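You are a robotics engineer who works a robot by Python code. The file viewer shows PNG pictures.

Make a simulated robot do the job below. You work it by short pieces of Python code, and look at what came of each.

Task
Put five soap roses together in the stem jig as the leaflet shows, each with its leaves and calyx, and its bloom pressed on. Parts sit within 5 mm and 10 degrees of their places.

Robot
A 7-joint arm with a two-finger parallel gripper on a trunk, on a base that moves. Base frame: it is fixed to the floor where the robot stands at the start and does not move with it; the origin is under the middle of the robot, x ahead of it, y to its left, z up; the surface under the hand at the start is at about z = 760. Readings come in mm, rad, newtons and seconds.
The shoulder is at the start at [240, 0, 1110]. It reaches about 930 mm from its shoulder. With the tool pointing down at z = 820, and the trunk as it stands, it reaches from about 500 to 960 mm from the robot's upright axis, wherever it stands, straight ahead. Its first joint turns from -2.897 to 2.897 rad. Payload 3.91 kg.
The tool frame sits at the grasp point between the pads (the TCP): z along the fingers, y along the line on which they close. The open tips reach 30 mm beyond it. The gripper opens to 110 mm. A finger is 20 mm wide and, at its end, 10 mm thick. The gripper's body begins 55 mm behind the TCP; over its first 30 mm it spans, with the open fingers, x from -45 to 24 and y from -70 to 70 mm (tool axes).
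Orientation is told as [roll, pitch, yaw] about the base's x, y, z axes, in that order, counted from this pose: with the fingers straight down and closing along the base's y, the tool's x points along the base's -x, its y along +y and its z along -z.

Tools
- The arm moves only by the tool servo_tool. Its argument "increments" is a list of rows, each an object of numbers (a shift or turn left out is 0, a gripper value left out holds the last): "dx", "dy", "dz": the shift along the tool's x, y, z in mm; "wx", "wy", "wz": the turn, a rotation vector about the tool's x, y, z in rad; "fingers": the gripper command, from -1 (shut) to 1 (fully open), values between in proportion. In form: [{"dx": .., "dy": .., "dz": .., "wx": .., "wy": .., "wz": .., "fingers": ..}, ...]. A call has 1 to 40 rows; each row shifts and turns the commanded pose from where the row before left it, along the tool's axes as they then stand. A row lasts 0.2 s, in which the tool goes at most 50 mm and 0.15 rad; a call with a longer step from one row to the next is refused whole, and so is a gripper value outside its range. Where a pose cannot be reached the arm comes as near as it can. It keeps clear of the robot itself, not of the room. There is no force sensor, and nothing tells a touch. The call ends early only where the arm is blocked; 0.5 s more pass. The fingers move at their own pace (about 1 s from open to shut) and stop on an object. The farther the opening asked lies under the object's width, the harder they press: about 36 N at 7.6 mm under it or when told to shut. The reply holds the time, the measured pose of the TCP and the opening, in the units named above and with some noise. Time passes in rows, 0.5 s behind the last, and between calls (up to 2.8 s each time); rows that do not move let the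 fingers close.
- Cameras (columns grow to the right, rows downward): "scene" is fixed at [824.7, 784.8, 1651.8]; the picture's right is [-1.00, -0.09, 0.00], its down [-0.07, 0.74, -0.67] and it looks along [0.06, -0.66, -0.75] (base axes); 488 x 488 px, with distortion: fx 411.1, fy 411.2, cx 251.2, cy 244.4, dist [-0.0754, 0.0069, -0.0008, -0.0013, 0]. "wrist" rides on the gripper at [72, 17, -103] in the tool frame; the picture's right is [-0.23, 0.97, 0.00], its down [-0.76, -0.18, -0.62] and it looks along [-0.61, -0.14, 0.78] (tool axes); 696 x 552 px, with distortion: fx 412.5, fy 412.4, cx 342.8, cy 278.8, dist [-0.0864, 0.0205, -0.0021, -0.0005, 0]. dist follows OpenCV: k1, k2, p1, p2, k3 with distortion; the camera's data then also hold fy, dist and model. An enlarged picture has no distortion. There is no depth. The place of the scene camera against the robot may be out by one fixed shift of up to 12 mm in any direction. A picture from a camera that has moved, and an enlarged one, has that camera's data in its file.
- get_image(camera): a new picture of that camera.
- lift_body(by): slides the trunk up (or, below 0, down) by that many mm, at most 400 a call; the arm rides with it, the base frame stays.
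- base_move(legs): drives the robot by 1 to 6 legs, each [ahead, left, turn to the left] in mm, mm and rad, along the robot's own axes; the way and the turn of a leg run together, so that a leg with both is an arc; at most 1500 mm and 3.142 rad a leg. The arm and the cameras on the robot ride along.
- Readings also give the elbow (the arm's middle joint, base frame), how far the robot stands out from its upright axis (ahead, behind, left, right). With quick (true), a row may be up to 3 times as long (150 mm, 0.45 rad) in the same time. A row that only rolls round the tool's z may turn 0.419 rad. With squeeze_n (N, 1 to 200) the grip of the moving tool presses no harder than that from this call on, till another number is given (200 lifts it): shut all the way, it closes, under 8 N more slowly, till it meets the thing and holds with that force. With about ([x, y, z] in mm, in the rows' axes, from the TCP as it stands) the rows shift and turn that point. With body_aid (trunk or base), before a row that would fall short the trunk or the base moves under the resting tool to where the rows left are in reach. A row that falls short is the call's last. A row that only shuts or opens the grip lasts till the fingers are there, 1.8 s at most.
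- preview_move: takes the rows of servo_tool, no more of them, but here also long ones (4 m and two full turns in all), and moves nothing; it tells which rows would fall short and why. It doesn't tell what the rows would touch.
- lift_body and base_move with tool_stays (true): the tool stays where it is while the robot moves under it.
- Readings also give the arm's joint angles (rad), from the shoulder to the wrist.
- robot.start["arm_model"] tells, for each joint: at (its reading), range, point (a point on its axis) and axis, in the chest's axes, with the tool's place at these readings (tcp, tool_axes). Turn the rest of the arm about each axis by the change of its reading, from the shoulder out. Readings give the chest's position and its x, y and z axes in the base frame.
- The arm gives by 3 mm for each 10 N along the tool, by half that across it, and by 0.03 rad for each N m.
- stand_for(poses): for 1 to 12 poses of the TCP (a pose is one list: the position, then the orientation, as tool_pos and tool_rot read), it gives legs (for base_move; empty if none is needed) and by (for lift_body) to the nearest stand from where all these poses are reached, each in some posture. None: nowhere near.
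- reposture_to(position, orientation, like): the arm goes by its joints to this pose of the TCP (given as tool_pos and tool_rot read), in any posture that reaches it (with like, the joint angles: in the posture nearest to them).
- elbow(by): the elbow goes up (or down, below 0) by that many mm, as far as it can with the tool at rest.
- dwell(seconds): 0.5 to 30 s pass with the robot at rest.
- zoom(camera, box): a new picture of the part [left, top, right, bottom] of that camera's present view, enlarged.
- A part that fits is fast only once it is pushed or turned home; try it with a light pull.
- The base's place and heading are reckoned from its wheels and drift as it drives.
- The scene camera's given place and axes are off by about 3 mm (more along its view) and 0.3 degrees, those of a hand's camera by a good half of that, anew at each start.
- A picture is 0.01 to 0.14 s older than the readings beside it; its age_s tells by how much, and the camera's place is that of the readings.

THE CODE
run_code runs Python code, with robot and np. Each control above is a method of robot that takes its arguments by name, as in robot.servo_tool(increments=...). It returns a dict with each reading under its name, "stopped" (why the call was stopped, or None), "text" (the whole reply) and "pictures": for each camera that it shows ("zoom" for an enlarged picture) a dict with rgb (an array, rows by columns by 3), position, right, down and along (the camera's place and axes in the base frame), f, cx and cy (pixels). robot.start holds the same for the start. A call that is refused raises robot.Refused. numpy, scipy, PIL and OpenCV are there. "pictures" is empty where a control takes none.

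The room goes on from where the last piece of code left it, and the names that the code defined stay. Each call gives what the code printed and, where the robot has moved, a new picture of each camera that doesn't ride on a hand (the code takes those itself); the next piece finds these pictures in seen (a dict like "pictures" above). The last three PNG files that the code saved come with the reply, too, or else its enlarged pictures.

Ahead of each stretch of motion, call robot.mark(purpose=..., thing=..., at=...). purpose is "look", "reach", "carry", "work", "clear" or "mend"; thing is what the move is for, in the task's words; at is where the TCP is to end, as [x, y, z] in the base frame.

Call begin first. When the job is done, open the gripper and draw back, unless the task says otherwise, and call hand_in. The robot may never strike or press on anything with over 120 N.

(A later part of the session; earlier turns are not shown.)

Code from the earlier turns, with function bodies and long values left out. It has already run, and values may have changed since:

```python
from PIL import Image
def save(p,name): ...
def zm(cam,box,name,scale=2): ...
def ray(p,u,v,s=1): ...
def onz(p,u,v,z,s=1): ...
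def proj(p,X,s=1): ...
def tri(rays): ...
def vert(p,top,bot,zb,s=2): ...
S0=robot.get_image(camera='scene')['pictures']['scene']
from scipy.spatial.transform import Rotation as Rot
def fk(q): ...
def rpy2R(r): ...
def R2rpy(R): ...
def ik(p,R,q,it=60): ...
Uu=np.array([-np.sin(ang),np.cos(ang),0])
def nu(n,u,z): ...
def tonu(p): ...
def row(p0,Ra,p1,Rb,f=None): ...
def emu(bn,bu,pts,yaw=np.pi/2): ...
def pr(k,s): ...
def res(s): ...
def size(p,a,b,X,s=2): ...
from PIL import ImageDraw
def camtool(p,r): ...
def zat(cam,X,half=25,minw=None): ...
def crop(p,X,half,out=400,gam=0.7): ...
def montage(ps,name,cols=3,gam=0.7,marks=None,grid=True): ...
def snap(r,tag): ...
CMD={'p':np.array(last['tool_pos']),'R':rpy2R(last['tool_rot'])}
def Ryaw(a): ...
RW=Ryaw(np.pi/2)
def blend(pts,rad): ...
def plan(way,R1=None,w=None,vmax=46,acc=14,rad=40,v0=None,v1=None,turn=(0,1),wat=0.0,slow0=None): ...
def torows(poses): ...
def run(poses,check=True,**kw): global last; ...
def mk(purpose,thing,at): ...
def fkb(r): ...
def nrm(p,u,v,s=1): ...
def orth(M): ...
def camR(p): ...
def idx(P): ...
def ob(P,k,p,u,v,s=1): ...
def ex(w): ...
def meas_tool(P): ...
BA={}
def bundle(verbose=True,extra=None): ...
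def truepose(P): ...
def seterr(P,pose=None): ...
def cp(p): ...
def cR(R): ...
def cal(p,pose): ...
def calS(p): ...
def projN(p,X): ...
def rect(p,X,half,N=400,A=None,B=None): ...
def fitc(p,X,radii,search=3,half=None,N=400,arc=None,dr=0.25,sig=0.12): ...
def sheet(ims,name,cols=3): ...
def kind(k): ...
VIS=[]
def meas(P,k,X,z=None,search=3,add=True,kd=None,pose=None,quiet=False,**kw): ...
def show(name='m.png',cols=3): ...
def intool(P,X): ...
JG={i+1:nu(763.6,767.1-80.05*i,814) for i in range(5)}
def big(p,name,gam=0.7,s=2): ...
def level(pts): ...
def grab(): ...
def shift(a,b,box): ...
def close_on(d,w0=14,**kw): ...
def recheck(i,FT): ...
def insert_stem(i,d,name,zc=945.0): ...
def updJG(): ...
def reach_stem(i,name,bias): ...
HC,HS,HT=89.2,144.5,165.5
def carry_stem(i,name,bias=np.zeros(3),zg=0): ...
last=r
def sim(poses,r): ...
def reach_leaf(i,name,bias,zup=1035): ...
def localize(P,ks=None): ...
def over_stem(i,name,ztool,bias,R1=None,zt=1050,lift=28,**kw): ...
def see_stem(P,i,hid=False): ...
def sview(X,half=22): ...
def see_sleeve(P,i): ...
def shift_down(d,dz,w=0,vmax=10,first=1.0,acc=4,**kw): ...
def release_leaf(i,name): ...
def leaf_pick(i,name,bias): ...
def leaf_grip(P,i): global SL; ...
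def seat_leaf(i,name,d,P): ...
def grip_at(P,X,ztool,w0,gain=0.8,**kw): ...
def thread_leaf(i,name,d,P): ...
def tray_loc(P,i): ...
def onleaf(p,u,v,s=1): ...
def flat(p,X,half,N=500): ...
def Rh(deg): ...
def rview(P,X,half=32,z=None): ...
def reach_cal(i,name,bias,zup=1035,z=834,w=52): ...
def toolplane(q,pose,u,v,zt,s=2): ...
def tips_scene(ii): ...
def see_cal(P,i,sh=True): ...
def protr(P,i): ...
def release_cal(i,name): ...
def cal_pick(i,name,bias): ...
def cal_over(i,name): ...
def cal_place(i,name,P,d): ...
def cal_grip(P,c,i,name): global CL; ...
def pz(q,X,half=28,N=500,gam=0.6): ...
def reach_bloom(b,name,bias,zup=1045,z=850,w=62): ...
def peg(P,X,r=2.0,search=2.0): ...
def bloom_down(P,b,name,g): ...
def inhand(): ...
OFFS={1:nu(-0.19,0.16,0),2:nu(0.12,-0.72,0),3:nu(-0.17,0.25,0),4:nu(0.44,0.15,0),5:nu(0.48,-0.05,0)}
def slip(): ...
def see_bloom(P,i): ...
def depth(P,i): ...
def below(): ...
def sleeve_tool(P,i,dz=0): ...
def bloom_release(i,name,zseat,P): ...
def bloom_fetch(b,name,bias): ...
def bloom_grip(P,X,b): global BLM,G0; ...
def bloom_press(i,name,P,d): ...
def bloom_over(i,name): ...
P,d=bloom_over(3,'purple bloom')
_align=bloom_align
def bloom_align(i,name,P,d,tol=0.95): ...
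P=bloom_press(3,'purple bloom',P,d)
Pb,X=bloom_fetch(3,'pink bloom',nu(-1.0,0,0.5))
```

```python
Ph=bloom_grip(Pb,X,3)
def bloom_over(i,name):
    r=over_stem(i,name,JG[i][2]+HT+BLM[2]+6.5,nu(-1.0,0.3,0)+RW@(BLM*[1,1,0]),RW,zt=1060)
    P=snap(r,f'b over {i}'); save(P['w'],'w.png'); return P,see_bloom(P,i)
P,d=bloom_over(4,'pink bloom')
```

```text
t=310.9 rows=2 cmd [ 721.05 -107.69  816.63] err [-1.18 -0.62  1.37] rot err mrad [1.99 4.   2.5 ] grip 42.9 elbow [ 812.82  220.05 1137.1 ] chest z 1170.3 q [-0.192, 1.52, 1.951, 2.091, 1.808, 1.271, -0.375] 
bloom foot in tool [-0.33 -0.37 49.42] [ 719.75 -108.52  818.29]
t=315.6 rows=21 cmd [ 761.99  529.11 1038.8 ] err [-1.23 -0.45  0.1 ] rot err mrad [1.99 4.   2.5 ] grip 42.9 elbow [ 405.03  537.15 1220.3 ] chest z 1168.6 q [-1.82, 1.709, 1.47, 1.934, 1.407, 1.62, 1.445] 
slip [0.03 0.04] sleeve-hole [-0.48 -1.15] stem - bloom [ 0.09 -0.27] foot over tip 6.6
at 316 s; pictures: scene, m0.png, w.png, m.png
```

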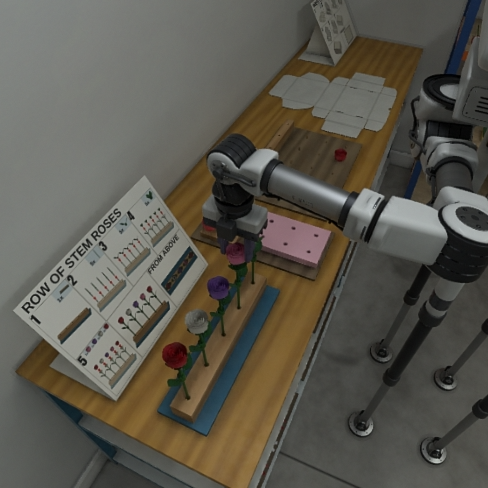

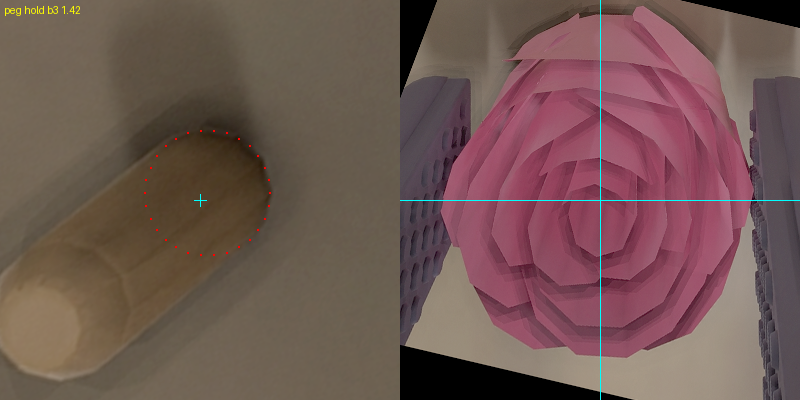

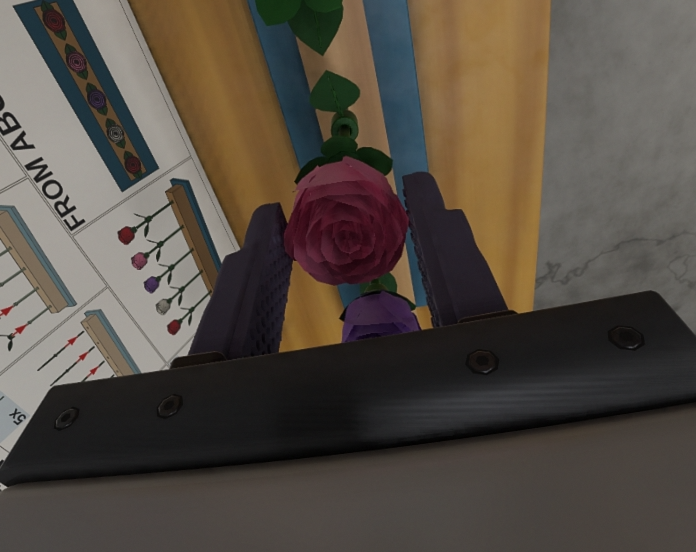

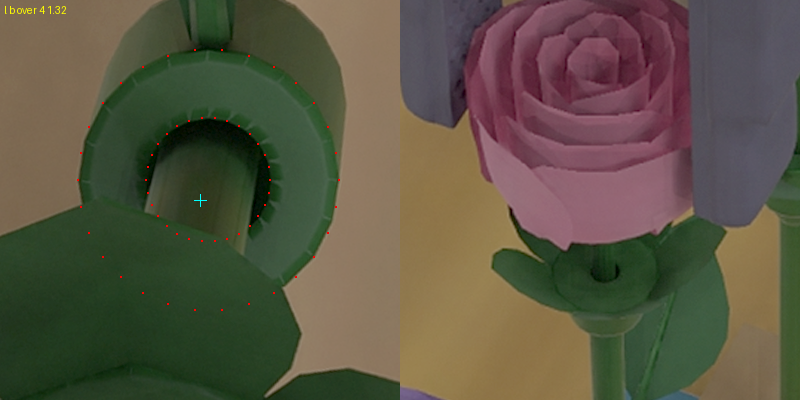

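```python
P=bloom_press(4,'pink bloom',P,d)
```

```text
t=316.9 rows=4 cmd [ 762.01  529.03 1025.2 ] err [-1.55  0.48 -1.1 ] rot err mrad [1.99 4.   2.5 ] grip 42.9 elbow [ 399.22  541.05 1215.6 ] chest z 1168.6 q [-1.824, 1.693, 1.496, 1.943, 1.431, 1.6, 1.443] 
depth 8.3 slip 0.05
t=317.8 rows=3 cmd [ 762.01  529.03 1015.67] err [-1.82 -0.26  4.53] rot err mrad [5.   1.01 3.5 ] grip 42.9 elbow [ 399.97  541.63 1212.5 ] chest z 1168.9 q [-1.824, 1.688, 1.503, 1.946, 1.44, 1.595, 1.438] 
depth 11.9 slip 0.17 lag 4.7
t=318.6 rows=2 cmd [ 762.01  529.03 1024.39] err [-1.83  0.38  0.61] rot err mrad [4.   4.   0.51] grip 42.9 elbow [ 400.58  541.1  1214.5 ] chest z 1168.9 q [-1.824, 1.693, 1.494, 1.946, 1.431, 1.6, 1.44] 
rose by 4.6 sleeve in hand view [1.25 0.13] [1.24 0.09] if loose it would shift by 1.7
t=319.1 rows=2 cmd [ 762.01  529.03 1017.79] err [-2.1  -0.99  4.11] rot err mrad [4.  2.  0.5] grip 42.9 elbow [ 399.33  540.13 1213.6 ] chest z 1169.3 q [-1.822, 1.689, 1.501, 1.946, 1.438, 1.595, 1.44] 
depth 11.06636026391709
t=319.9 rows=1 cmd [ 762.01  529.03 1017.79] err [-0.65 -0.27 -0.89] rot err mrad [1.  3.  2.5] grip 61.8 elbow [ 398.37  541.07 1209.6 ] chest z 1169.0 q [-1.824, 1.684, 1.508, 1.95, 1.443, 1.59, 1.438] 
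sleeve-hole [-1.64  0.24]
at 320 s; pictures: scene, pull.png, rel.png, w.png
```

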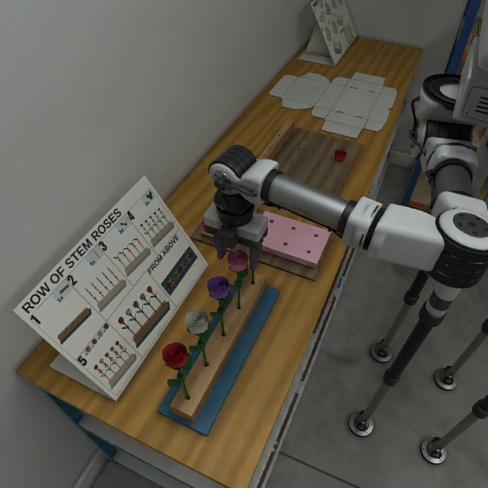

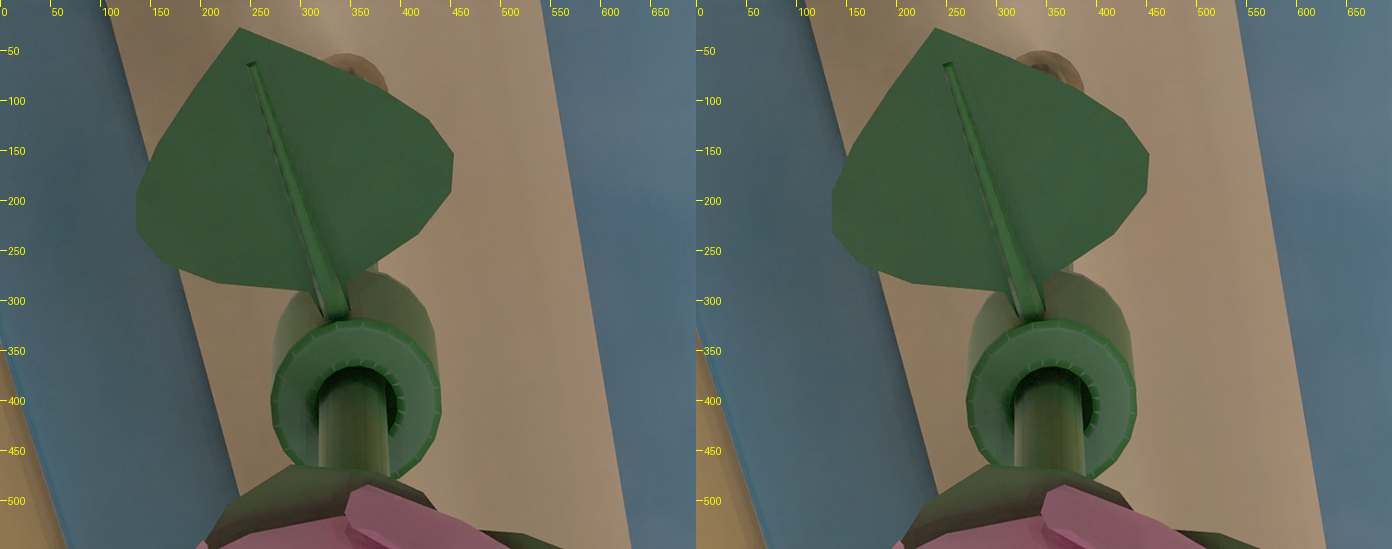

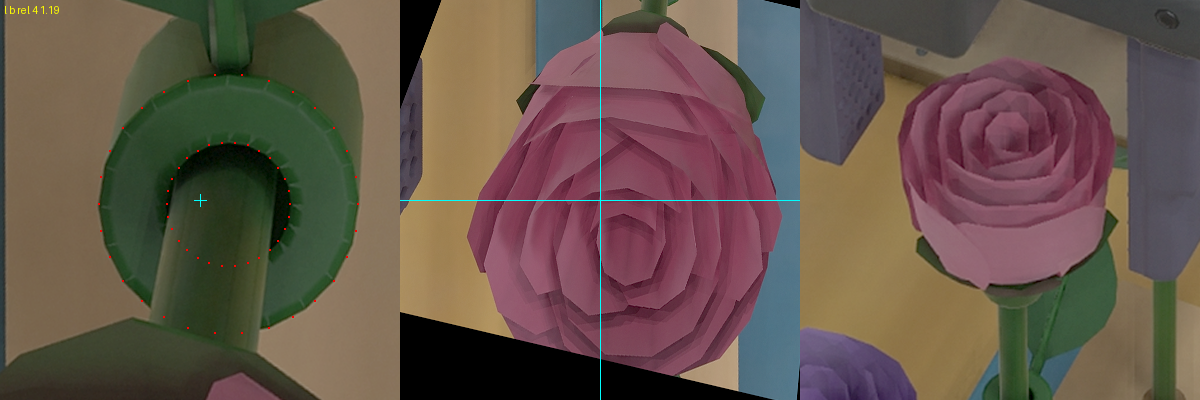

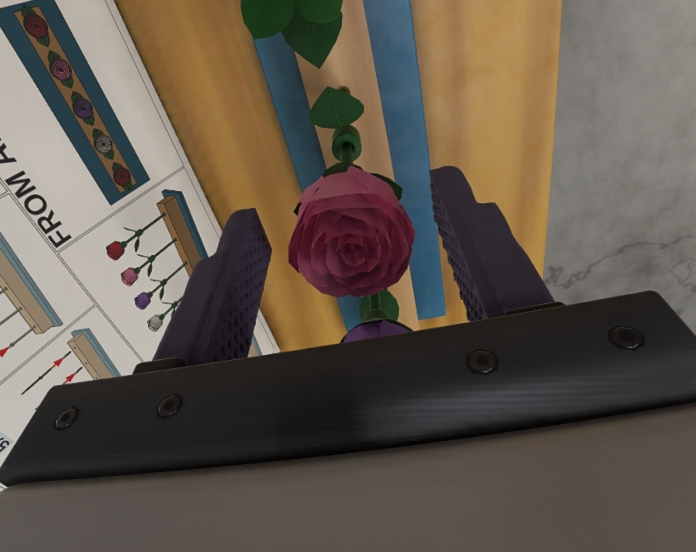

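```python
P2_=snap(last,'b rel 4 b'); p,R=meas_tool(P2_)
l=meas(P2_,'l',JG[4]+[0,0,HC+14],search=2.6,add=False,radii=[7.42,3.55],dr=0.1,arc=(170,380),quiet=True); print('sleeve-hole',tonu(l-JG[4])[:2])
j=meas(P2_,'j',JG[4],search=2,add=False,arc=(255,375),dr=0.03); 
VIS.append(pz(cal(inhand(),(p,R)),JG[4]+[0,0,HT-11.3+34],N=400))
for i in range(1,5): sview(JG[i]+[0,0,HT+10],36)
show('chk.png',4)
```

```text
sleeve-hole [-2.69  1.32]
j [761.19 529.07 817.39] d [ 0.21 -0.68] r [5.32] score 1.94
at 320 s; pictures: chk.png
```

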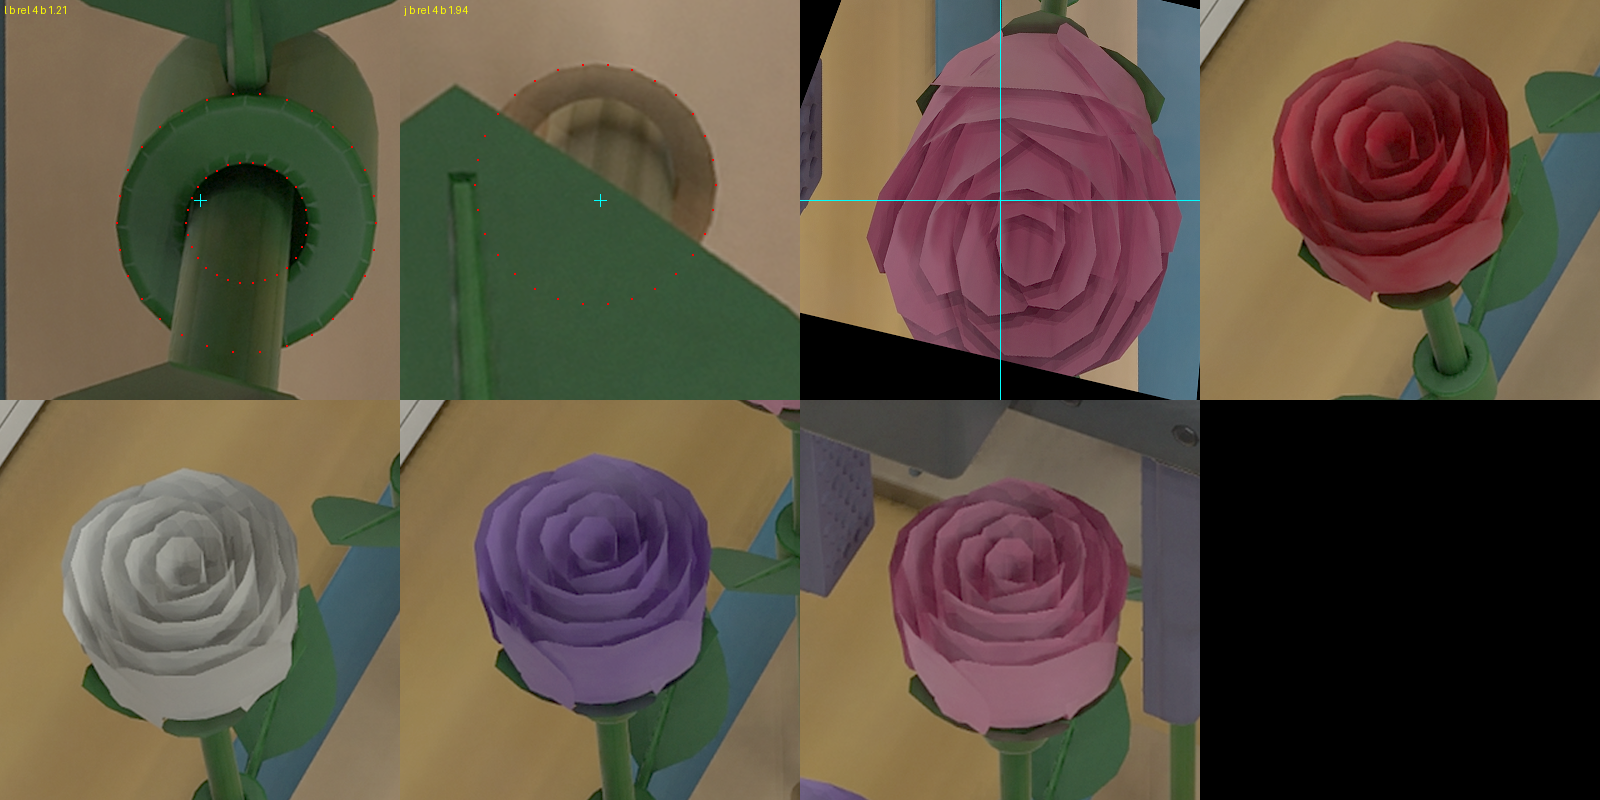

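```python
TOPZ=HT-11.3+38.7
def tops(ii,name='tops.png'):
    out={}
    for i in ii:
        X=JG[i]+nu(-0.85,-0.2,TOPZ); z=calS(zat('scene',X-(BA['cams']['S'][0]-S0['position']),minw=50))
        im=Image.fromarray((255*(rect(z,X,14,420)/255.)**0.6).astype(np.uint8)); dr=ImageDraw.Draw(im)
        dr.line([210,0,210,420],fill='cyan'); dr.line([0,210,420,210],fill='cyan'); dr.ellipse([210-73,210-73,210+73,210+73],outline='yellow'); dr.text((4,4),f'rose {i}, 15 px per mm',fill='yellow'); VIS.append(im)
    show(name,len(ii))
tops([1,2,3,4])
```

```text
at 320 s; pictures: tops.png
```

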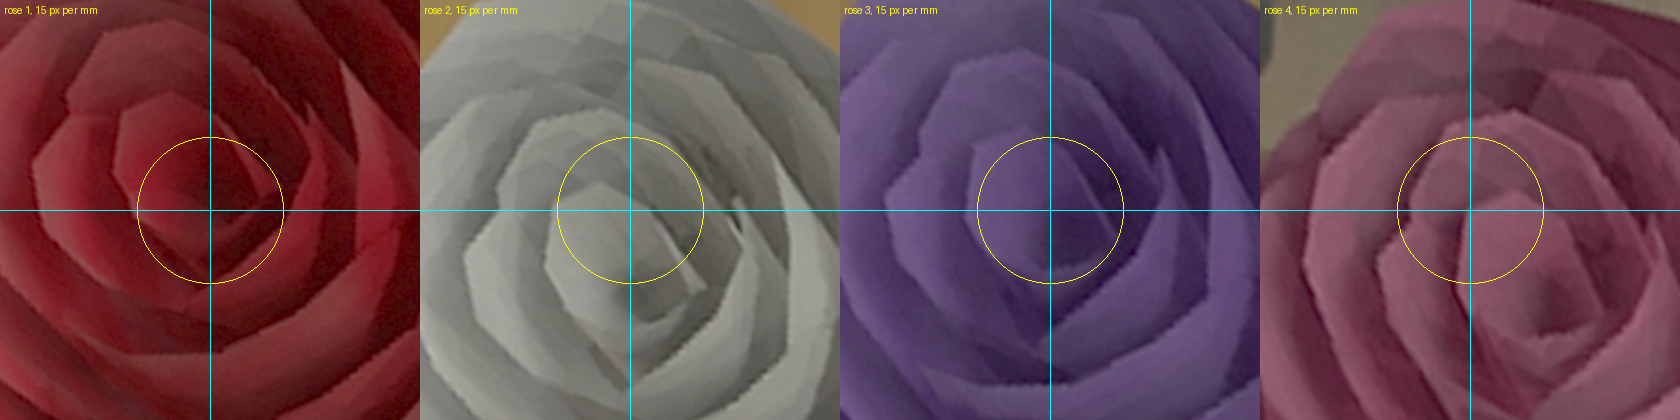

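```python
print(CMD, tonu(CMD[0]) if isinstance(CMD,(list,tuple)) else '')
```

```text
{'p': array([ 893.91,  247.94, 1017.79]), 'R': array([[-0.33, -0.94,  0.  ],
       [-0.94,  0.33,  0.  ],
       [ 0.  ,  0.  , -1.  ]])}
at 320 s; pictures: none, as the robot has not moved
```

```python
print(tonu(CMD['p']), BLM, OFFS)
```

```text
[ 762.01  529.03 1017.79] [-0.33  0.   49.42] {1: array([-0.13,  0.21,  0.  ]), 2: array([-0.12, -0.72,  0.  ]), 3: array([-0.08,  0.29,  0.  ]), 4: array([ 0.46, -0.  ,  0.  ]), 5: array([ 0.44, -0.21,  0.  ])}
at 320 s; pictures: none, as the robot has not moved
```

```python
P=snap(last,'b4 lean'); p,R=meas_tool(P); print('tool',tonu(p),'cmd',tonu(CMD['p']),'hole',tonu(JG[4]))
l=meas(P,'l',JG[4]+[0,0,HC+14],search=3.5,add=False,radii=[7.42,3.55],dr=0.1,arc=(170,380),quiet=True); print('sleeve-hole',tonu(l-JG[4])[:2])
VIS.append(pz(cal(inhand(),(p,R)),JG[4]+[0,0,HT-11.3+34],N=400)); show('lean4.png'); save(P['w'],'w.png'); tops([1,2,3,4],'tops_a.png')
```

```text
tool [ 760.86  528.31 1017.1 ] cmd [ 762.01  529.03 1017.79] hole [760.99 529.74 817.39]
sleeve-hole [-2.64  1.43]
at 320 s; pictures: lean4.png, w.png, tops_a.png
```

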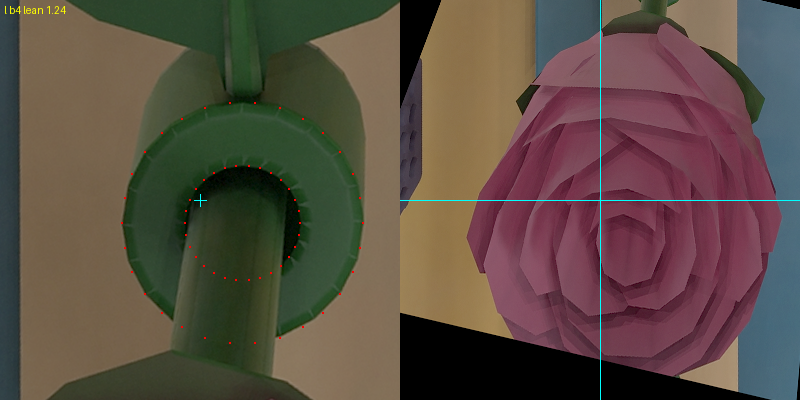

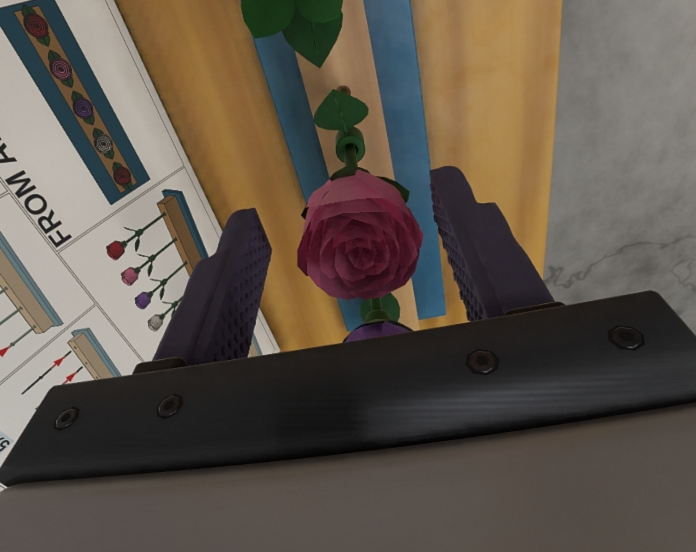

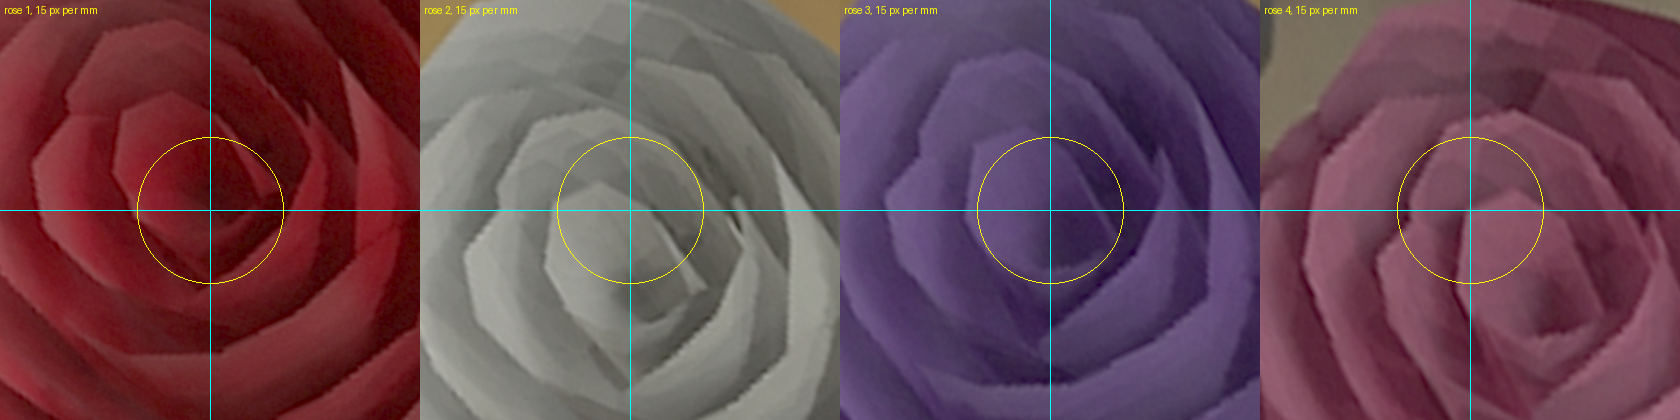

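```python
def leanview(P,i,name=None):
    p,R=meas_tool(P)
    l=meas(P,'l',JG[i]+[0,0,HC+14],search=3.5,add=False,radii=[7.42,3.55],dr=0.1,arc=(170,380),quiet=True)
    print('tool-hole',tonu(p-JG[i]),'sleeve-hole',tonu(l-JG[i])[:2],'stem-hole',tonu(l+OFFS[i]-JG[i])[:2])
    VIS.append(pz(cal(inhand(),(p,R)),JG[i]+[0,0,HT-11.3+34],N=400))
    X=JG[i]+nu(-0.85,-0.2,TOPZ); z=calS(zat('scene',X-(BA['cams']['S'][0]-S0['position']),minw=50))
    im=Image.fromarray((255*(rect(z,X,14,400)/255.)**0.6).astype(np.uint8)); dr=ImageDraw.Draw(im); dr.line([200,0,200,400],fill='cyan'); dr.line([0,200,400,200],fill='cyan'); VIS.append(im)
    if name: show(name,3)
    return l+OFFS[i]-JG[i]
T=CMD['p']+nu(0,2.5,0); mk('mend','pink rose',T)
r=run([(T,CMD['R'],52),(T,CMD['R'],0),(T,CMD['R'],0)],check=False,squeeze_n=5)
P=snap(r,'mend4 a'); d=leanview(P,4,'lean4b.png')
```

```text
t=323.6 rows=3 cmd [ 762.01  531.53 1017.79] err [-0.3  -0.74 -1.89] rot err mrad [1.  2.  1.5] grip 43.7 elbow [ 398.37  541.07 1209.6 ] chest z 1169.1 q [-1.824, 1.684, 1.508, 1.941, 1.443, 1.592, 1.447] 
tool-hole [  0.46   1.23 199.4 ] sleeve-hole [0.25 1.02] stem-hole [0.69 1.17]
at 324 s; pictures: scene, lean4b.png
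```

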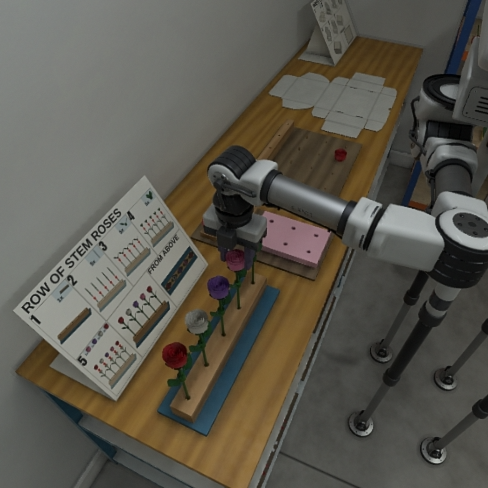

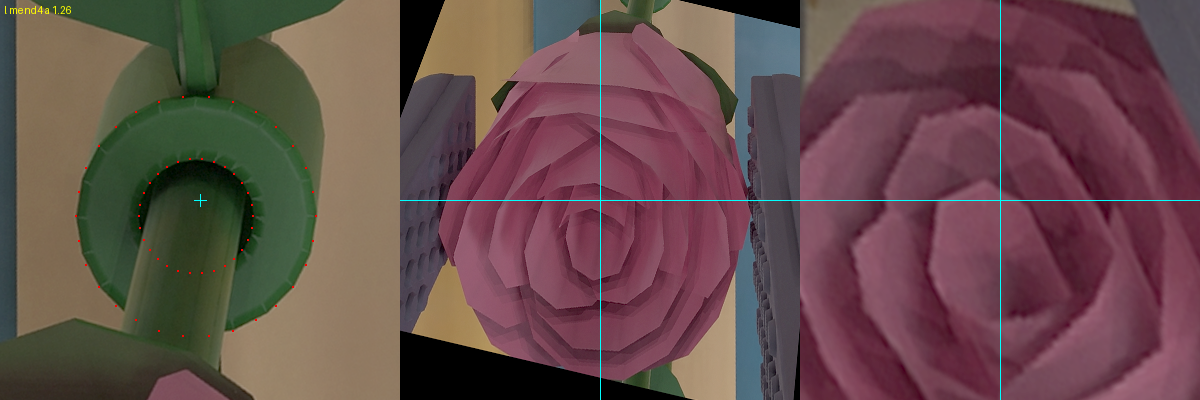

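```python
def swing(v,name,w=0,n=2,rot=True,dz=0):
    p0,R0=CMD['p'].copy(),CMD['R'].copy(); om=np.cross([0,0,1.],v)/235.*(1 if rot else 0)
    T=p0+v+[0,0,dz]; mk('mend',name,T)
    return run([(p0+(T-p0)*k/n,Rot.from_rotvec(om*k/n).as_matrix()@R0,w) for k in range(1,n+1)],check=False)
r=swing(nu(-0.3,-3.6,0),'pink rose',dz=0.3)
P=snap(r,'mend4 b'); d=leanview(P,4,'lean4c.png')
```

```text
t=324.4 rows=2 cmd [ 761.71  527.93 1018.09] err [-1.68  0.68 -0.79] rot err mrad [ 0.68 -0.72  1.48] grip 43.7 elbow [ 399.49  542.1  1214.3 ] chest z 1169.1 q [-1.829, 1.688, 1.506, 1.96, 1.454, 1.585, 1.433] 
tool-hole [ -1.27  -1.39 200.93] sleeve-hole [-1.    0.38] stem-hole [-0.56  0.53]
at 324 s; pictures: scene, lean4c.png
```

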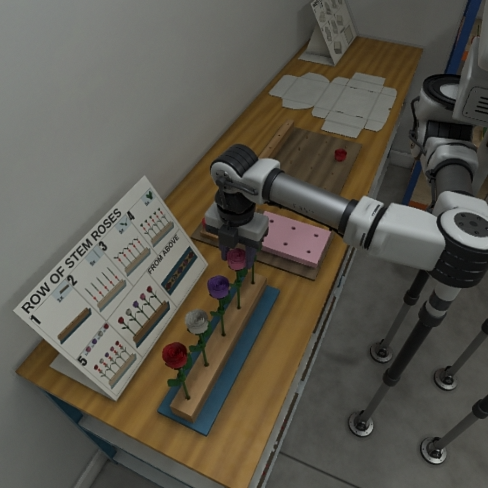

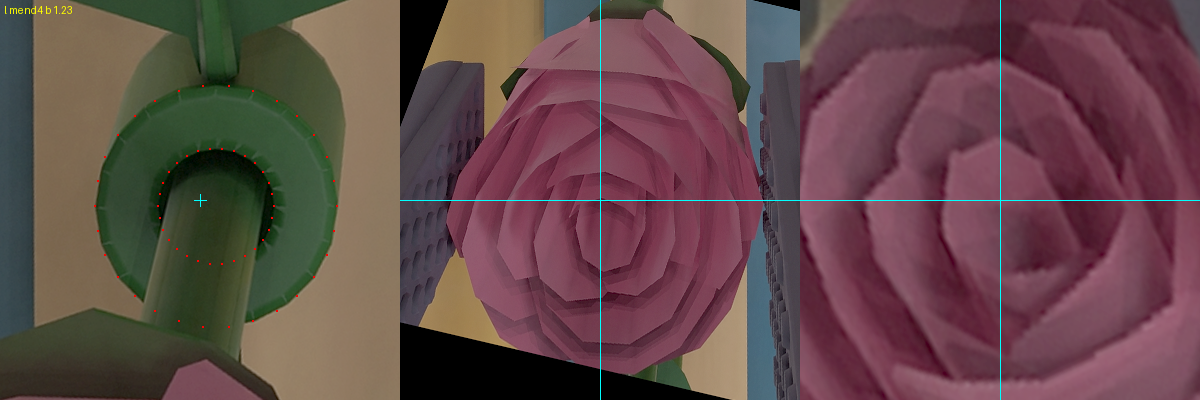

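```python
r=swing(nu(0.6,-1.3,0),'pink rose',dz=-0.6,n=1)
P=snap(r,'mend4 c'); d=leanview(P,4,'lean4d.png')
```

```text
t=324.9 rows=1 cmd [ 762.31  526.63 1017.49] err [-0.71  0.52  0.11] rot err mrad [ 2.15 -0.28  0.53] grip 43.7 elbow [ 402.77  538.16 1214.3 ] chest z 1169.1 q [-1.826, 1.691, 1.508, 1.965, 1.459, 1.587, 1.426] 
tool-hole [ -0.43  -2.64 200.45] sleeve-hole [-0.6  -0.26] stem-hole [-0.16 -0.11]
at 325 s; pictures: scene, lean4d.png
```

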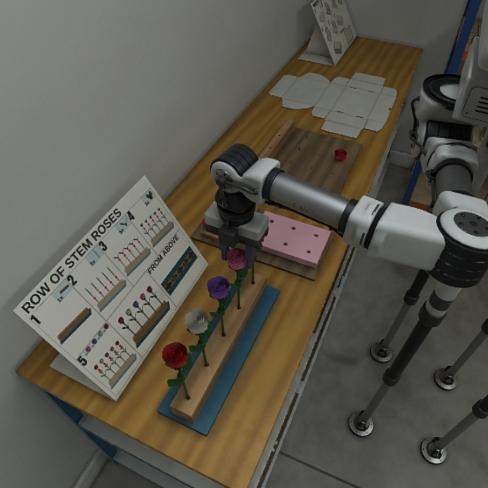

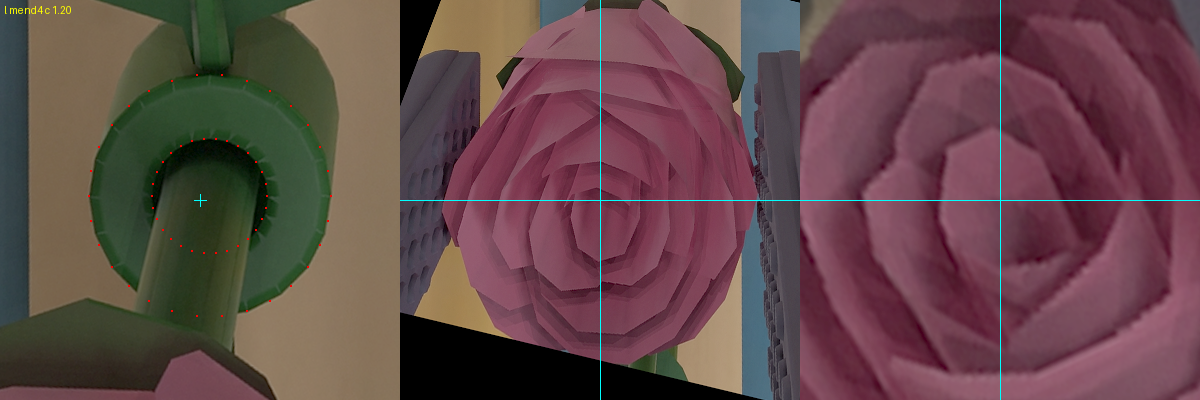

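```python
mk('clear','pink rose',CMD['p']); r=run([(CMD['p'],CMD['R'],62)],check=False)
P=snap(r,'mend4 d'); d=leanview(P,4,'lean4e.png'); tops([1,2,3,4],'tops_b.png')
```

```text
t=325.7 rows=1 cmd [ 762.31  526.63 1017.49] err [-0.68  0.43  0.01] rot err mrad [ 2.15 -0.28  0.53] grip 62.3 elbow [ 402.77  538.16 1214.3 ] chest z 1169.1 q [-1.824, 1.691, 1.51, 1.965, 1.459, 1.587, 1.424] 
tool-hole [ -0.36  -2.72 200.4 ] sleeve-hole [ 1.65 -0.88] stem-hole [ 2.09 -0.73]
at 326 s; pictures: scene, lean4e.png, tops_b.png
```

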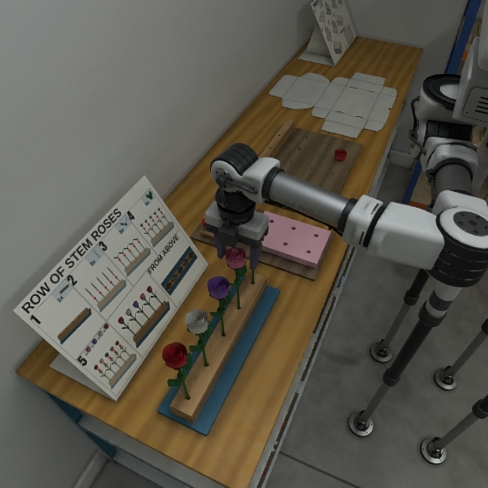

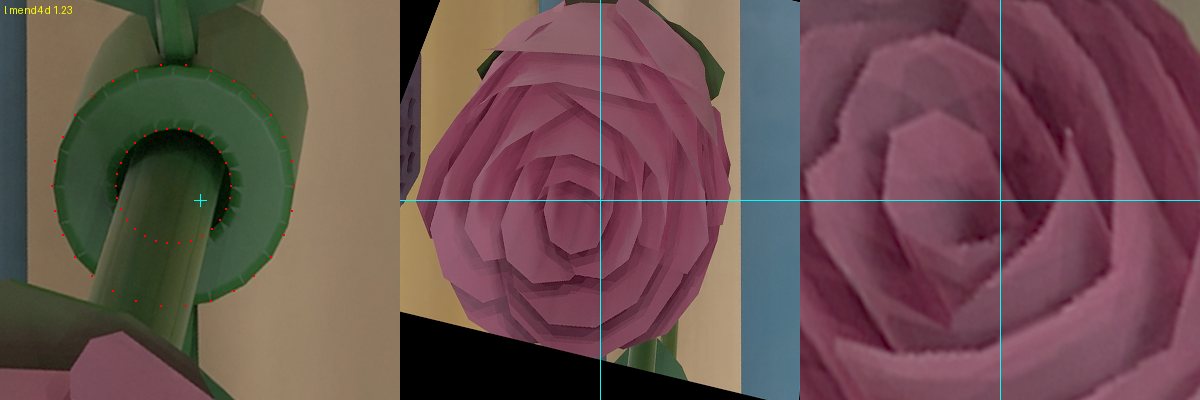

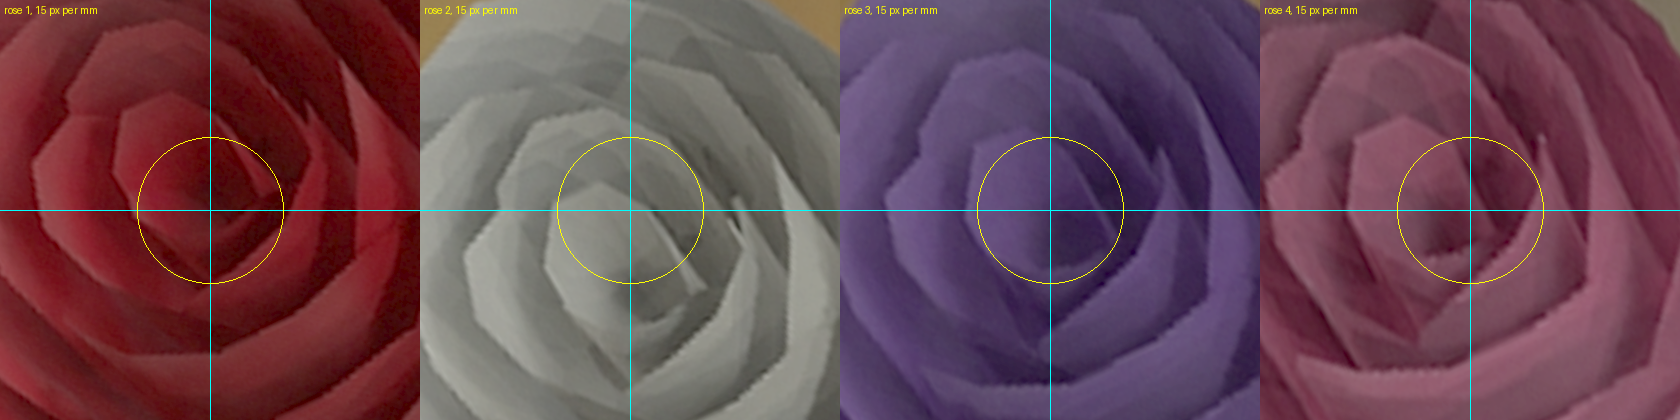

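```python
for k in range(3):
    r=robot.dwell(seconds=0.7); P=snap(r,f'mend4 e{k}'); d=leanview(P,4)
show('lean4f.png',3)
```

```text
tool-hole [ -0.36  -2.72 200.4 ] sleeve-hole [ 1.66 -2.6 ] stem-hole [ 2.1  -2.45]
tool-hole [ -0.36  -2.72 200.4 ] sleeve-hole [ 1.65 -2.6 ] stem-hole [ 2.09 -2.45]
tool-hole [ -0.36  -2.72 200.4 ] sleeve-hole [ 1.68 -2.52] stem-hole [ 2.12 -2.37]
at 328 s; pictures: scene, lean4f.png
```

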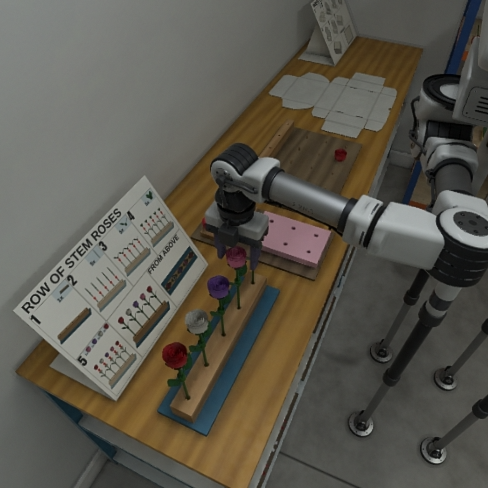

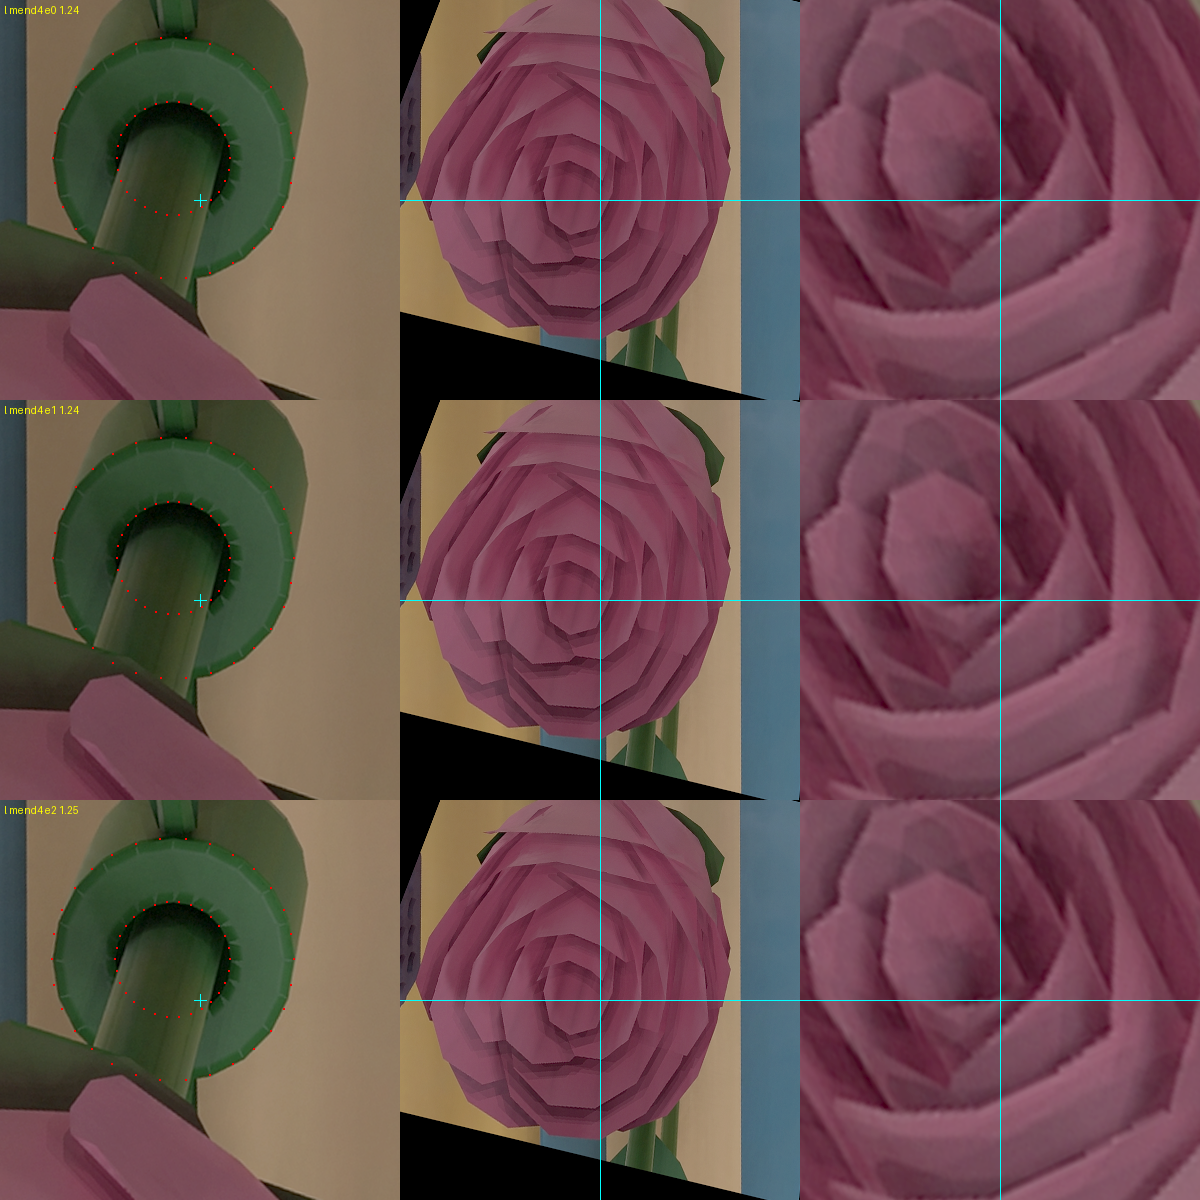

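```python
mk('mend','pink rose',CMD['p']); r=run([(CMD['p'],CMD['R'],0)]*2,check=False,squeeze_n=4)
r=swing(nu(0.0,3.9,0),'pink rose',dz=0.0)
P=snap(r,'mend4 f'); d=leanview(P,4,'lean4g.png')
```

```text
t=330.0 rows=2 cmd [ 762.31  526.63 1017.49] err [-0.68  0.43  0.01] rot err mrad [ 2.15 -0.28  0.53] grip 43.2 elbow [ 402.77  538.16 1214.3 ] chest z 1169.1 q [-1.824, 1.691, 1.51, 1.965, 1.459, 1.587, 1.424] 
t=330.6 rows=2 cmd [ 762.31  530.53 1017.49] err [-1.69 -0.86 -0.69] rot err mrad [ 2.75  4.72 -2.44] grip 43.2 elbow [ 400.02  540.27 1212.9 ] chest z 1169.1 q [-1.822, 1.688, 1.508, 1.946, 1.445, 1.592, 1.442] 
tool-hole [ -0.13  -0.39 199.67] sleeve-hole [-0.4  -1.97] stem-hole [ 0.04 -1.82]
at 331 s; pictures: scene, lean4g.png
```

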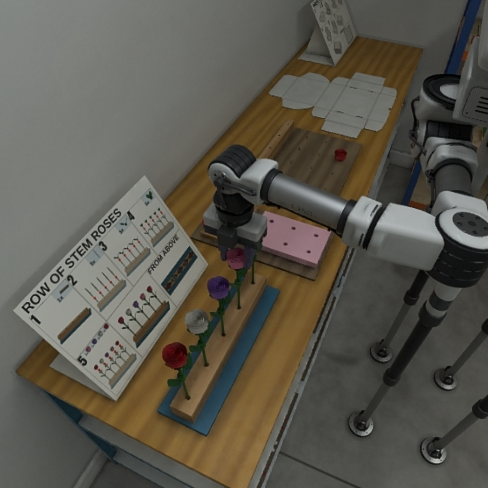

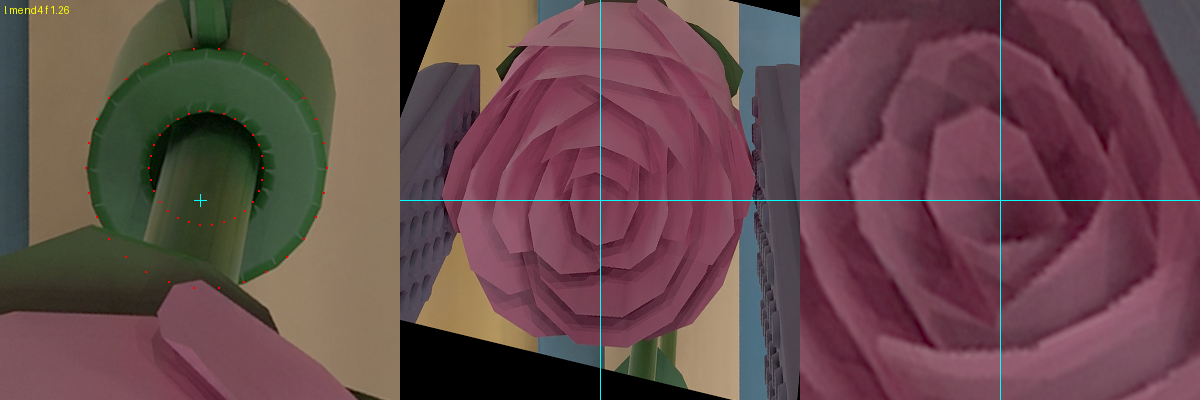

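```python
r=swing(nu(0.0,1.3,0),'pink rose',dz=0.0,n=1)
P=snap(r,'mend4 g'); d=leanview(P,4)
mk('clear','pink rose',CMD['p']); r=run([(CMD['p'],CMD['R'],46.3)],check=False); P=snap(r,'mend4 h'); d=leanview(P,4)
r=robot.dwell(seconds=1.0); P=snap(r,'mend4 i'); print(r['grip_width']); d=leanview(P,4,'lean4h.png'); save(P['w'],'w.png')
```

```text
t=331.2 rows=1 cmd [ 762.31  531.83 1017.49] err [-0.1  -0.97  0.91] rot err mrad [0.28 0.72 0.54] grip 43.2 elbow [ 400.92  541.33 1212.5 ] chest z 1169.1 q [-1.824, 1.684, 1.506, 1.937, 1.442, 1.59, 1.45] 
tool-hole [  0.88   1.66 200.86] sleeve-hole [ 0.98 -0.32] stem-hole [ 1.42 -0.17]
t=331.9 rows=1 cmd [ 762.31  531.83 1017.49] err [-0.07 -1.06  0.91] rot err mrad [0.28 0.72 0.54] grip 46.2 elbow [ 400.92  541.33 1212.5 ] chest z 1169.1 q [-1.822, 1.684, 1.506, 1.937, 1.442, 1.59, 1.45] 
tool-hole [  0.91   1.56 200.86] sleeve-hole [ 0.41 -0.78] stem-hole [ 0.85 -0.63]
46.2
tool-hole [  0.89   1.61 200.85] sleeve-hole [ 0.92 -1.11] stem-hole [ 1.36 -0.96]
at 333 s; pictures: scene, lean4h.png, w.png
```

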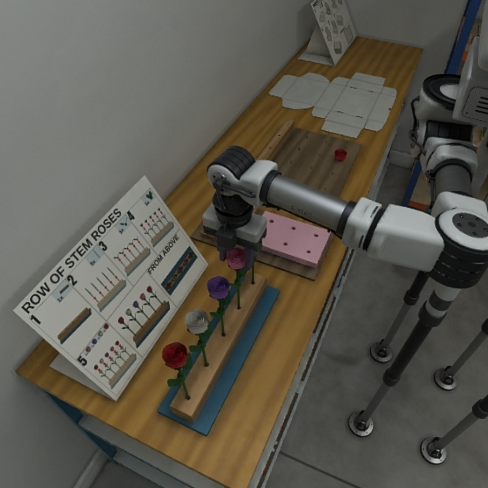

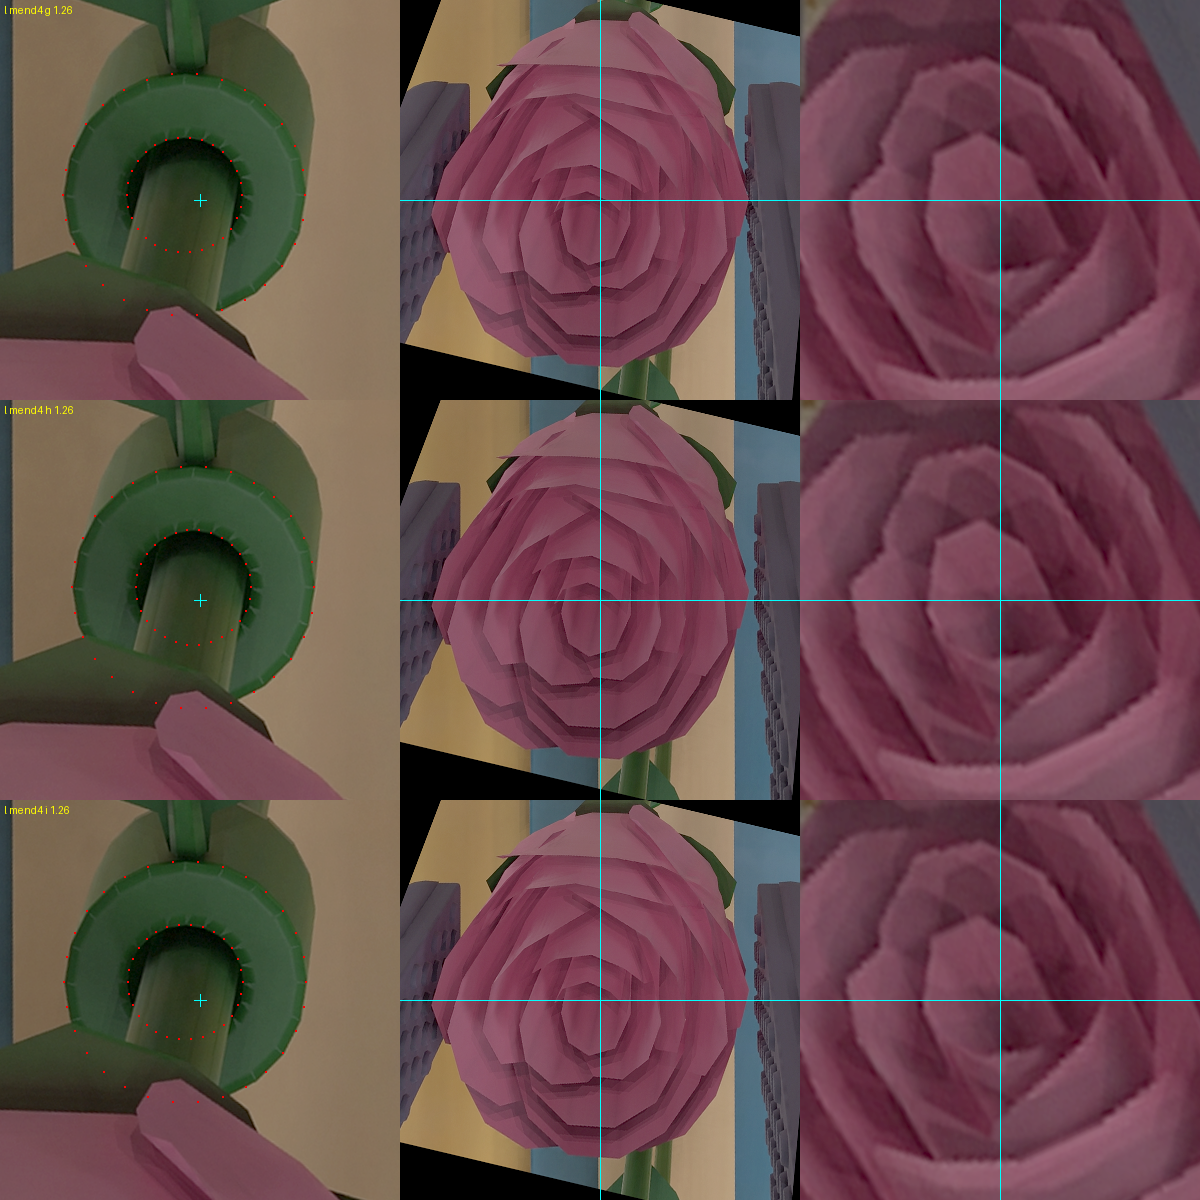

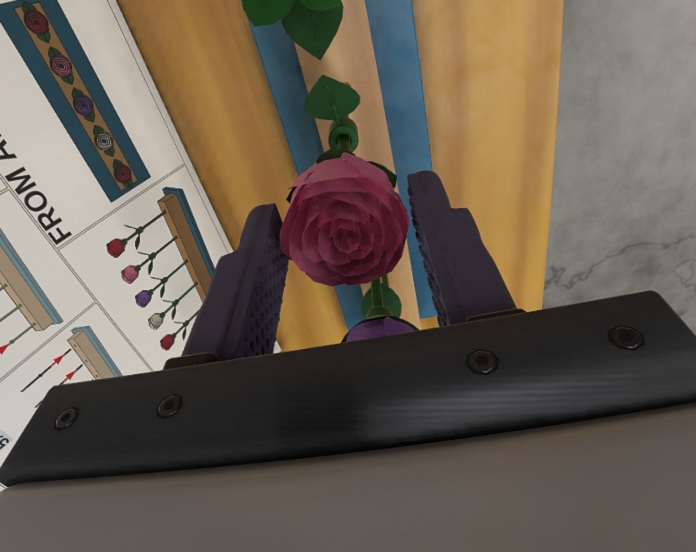

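```python
r=robot.dwell(seconds=0.8)
r=run([(CMD['p'],CMD['R'],62)],check=False); P=snap(r,'mend4 j'); d=leanview(P,4)
pose=meas_tool(P)
z=zat('wrist',JG[4]+[0,0,HC+20]-Uu*15,45); VIS.append(pz(cal(z,pose),JG[4]+[0,0,HC+22],half=55,N=400))
z=calS(zat('scene',JG[4]+[0,0,HC+20]-(BA['cams']['S'][0]-S0['position']),minw=60)); VIS.append(pz(z,JG[4]+[0,0,HC+22],half=55,N=400))
z=zat('wrist',JG[4]+[0,0,HS+5],36); VIS.append(pz(cal(z,pose),JG[4]+[0,0,HS+10],half=35,N=400))
show('lean4j.png',3)
```

```text
t=334.8 rows=1 cmd [ 762.31  531.83 1017.49] err [-0.1  -0.97  0.91] rot err mrad [0.28 0.72 0.54] grip 62.3 elbow [ 400.92  541.33 1212.5 ] chest z 1169.1 q [-1.822, 1.684, 1.506, 1.937, 1.442, 1.59, 1.45] 
tool-hole [  0.89   1.61 200.86] sleeve-hole [ 0.92 -1.13] stem-hole [ 1.36 -0.98]
at 335 s; pictures: scene, lean4j.png
```

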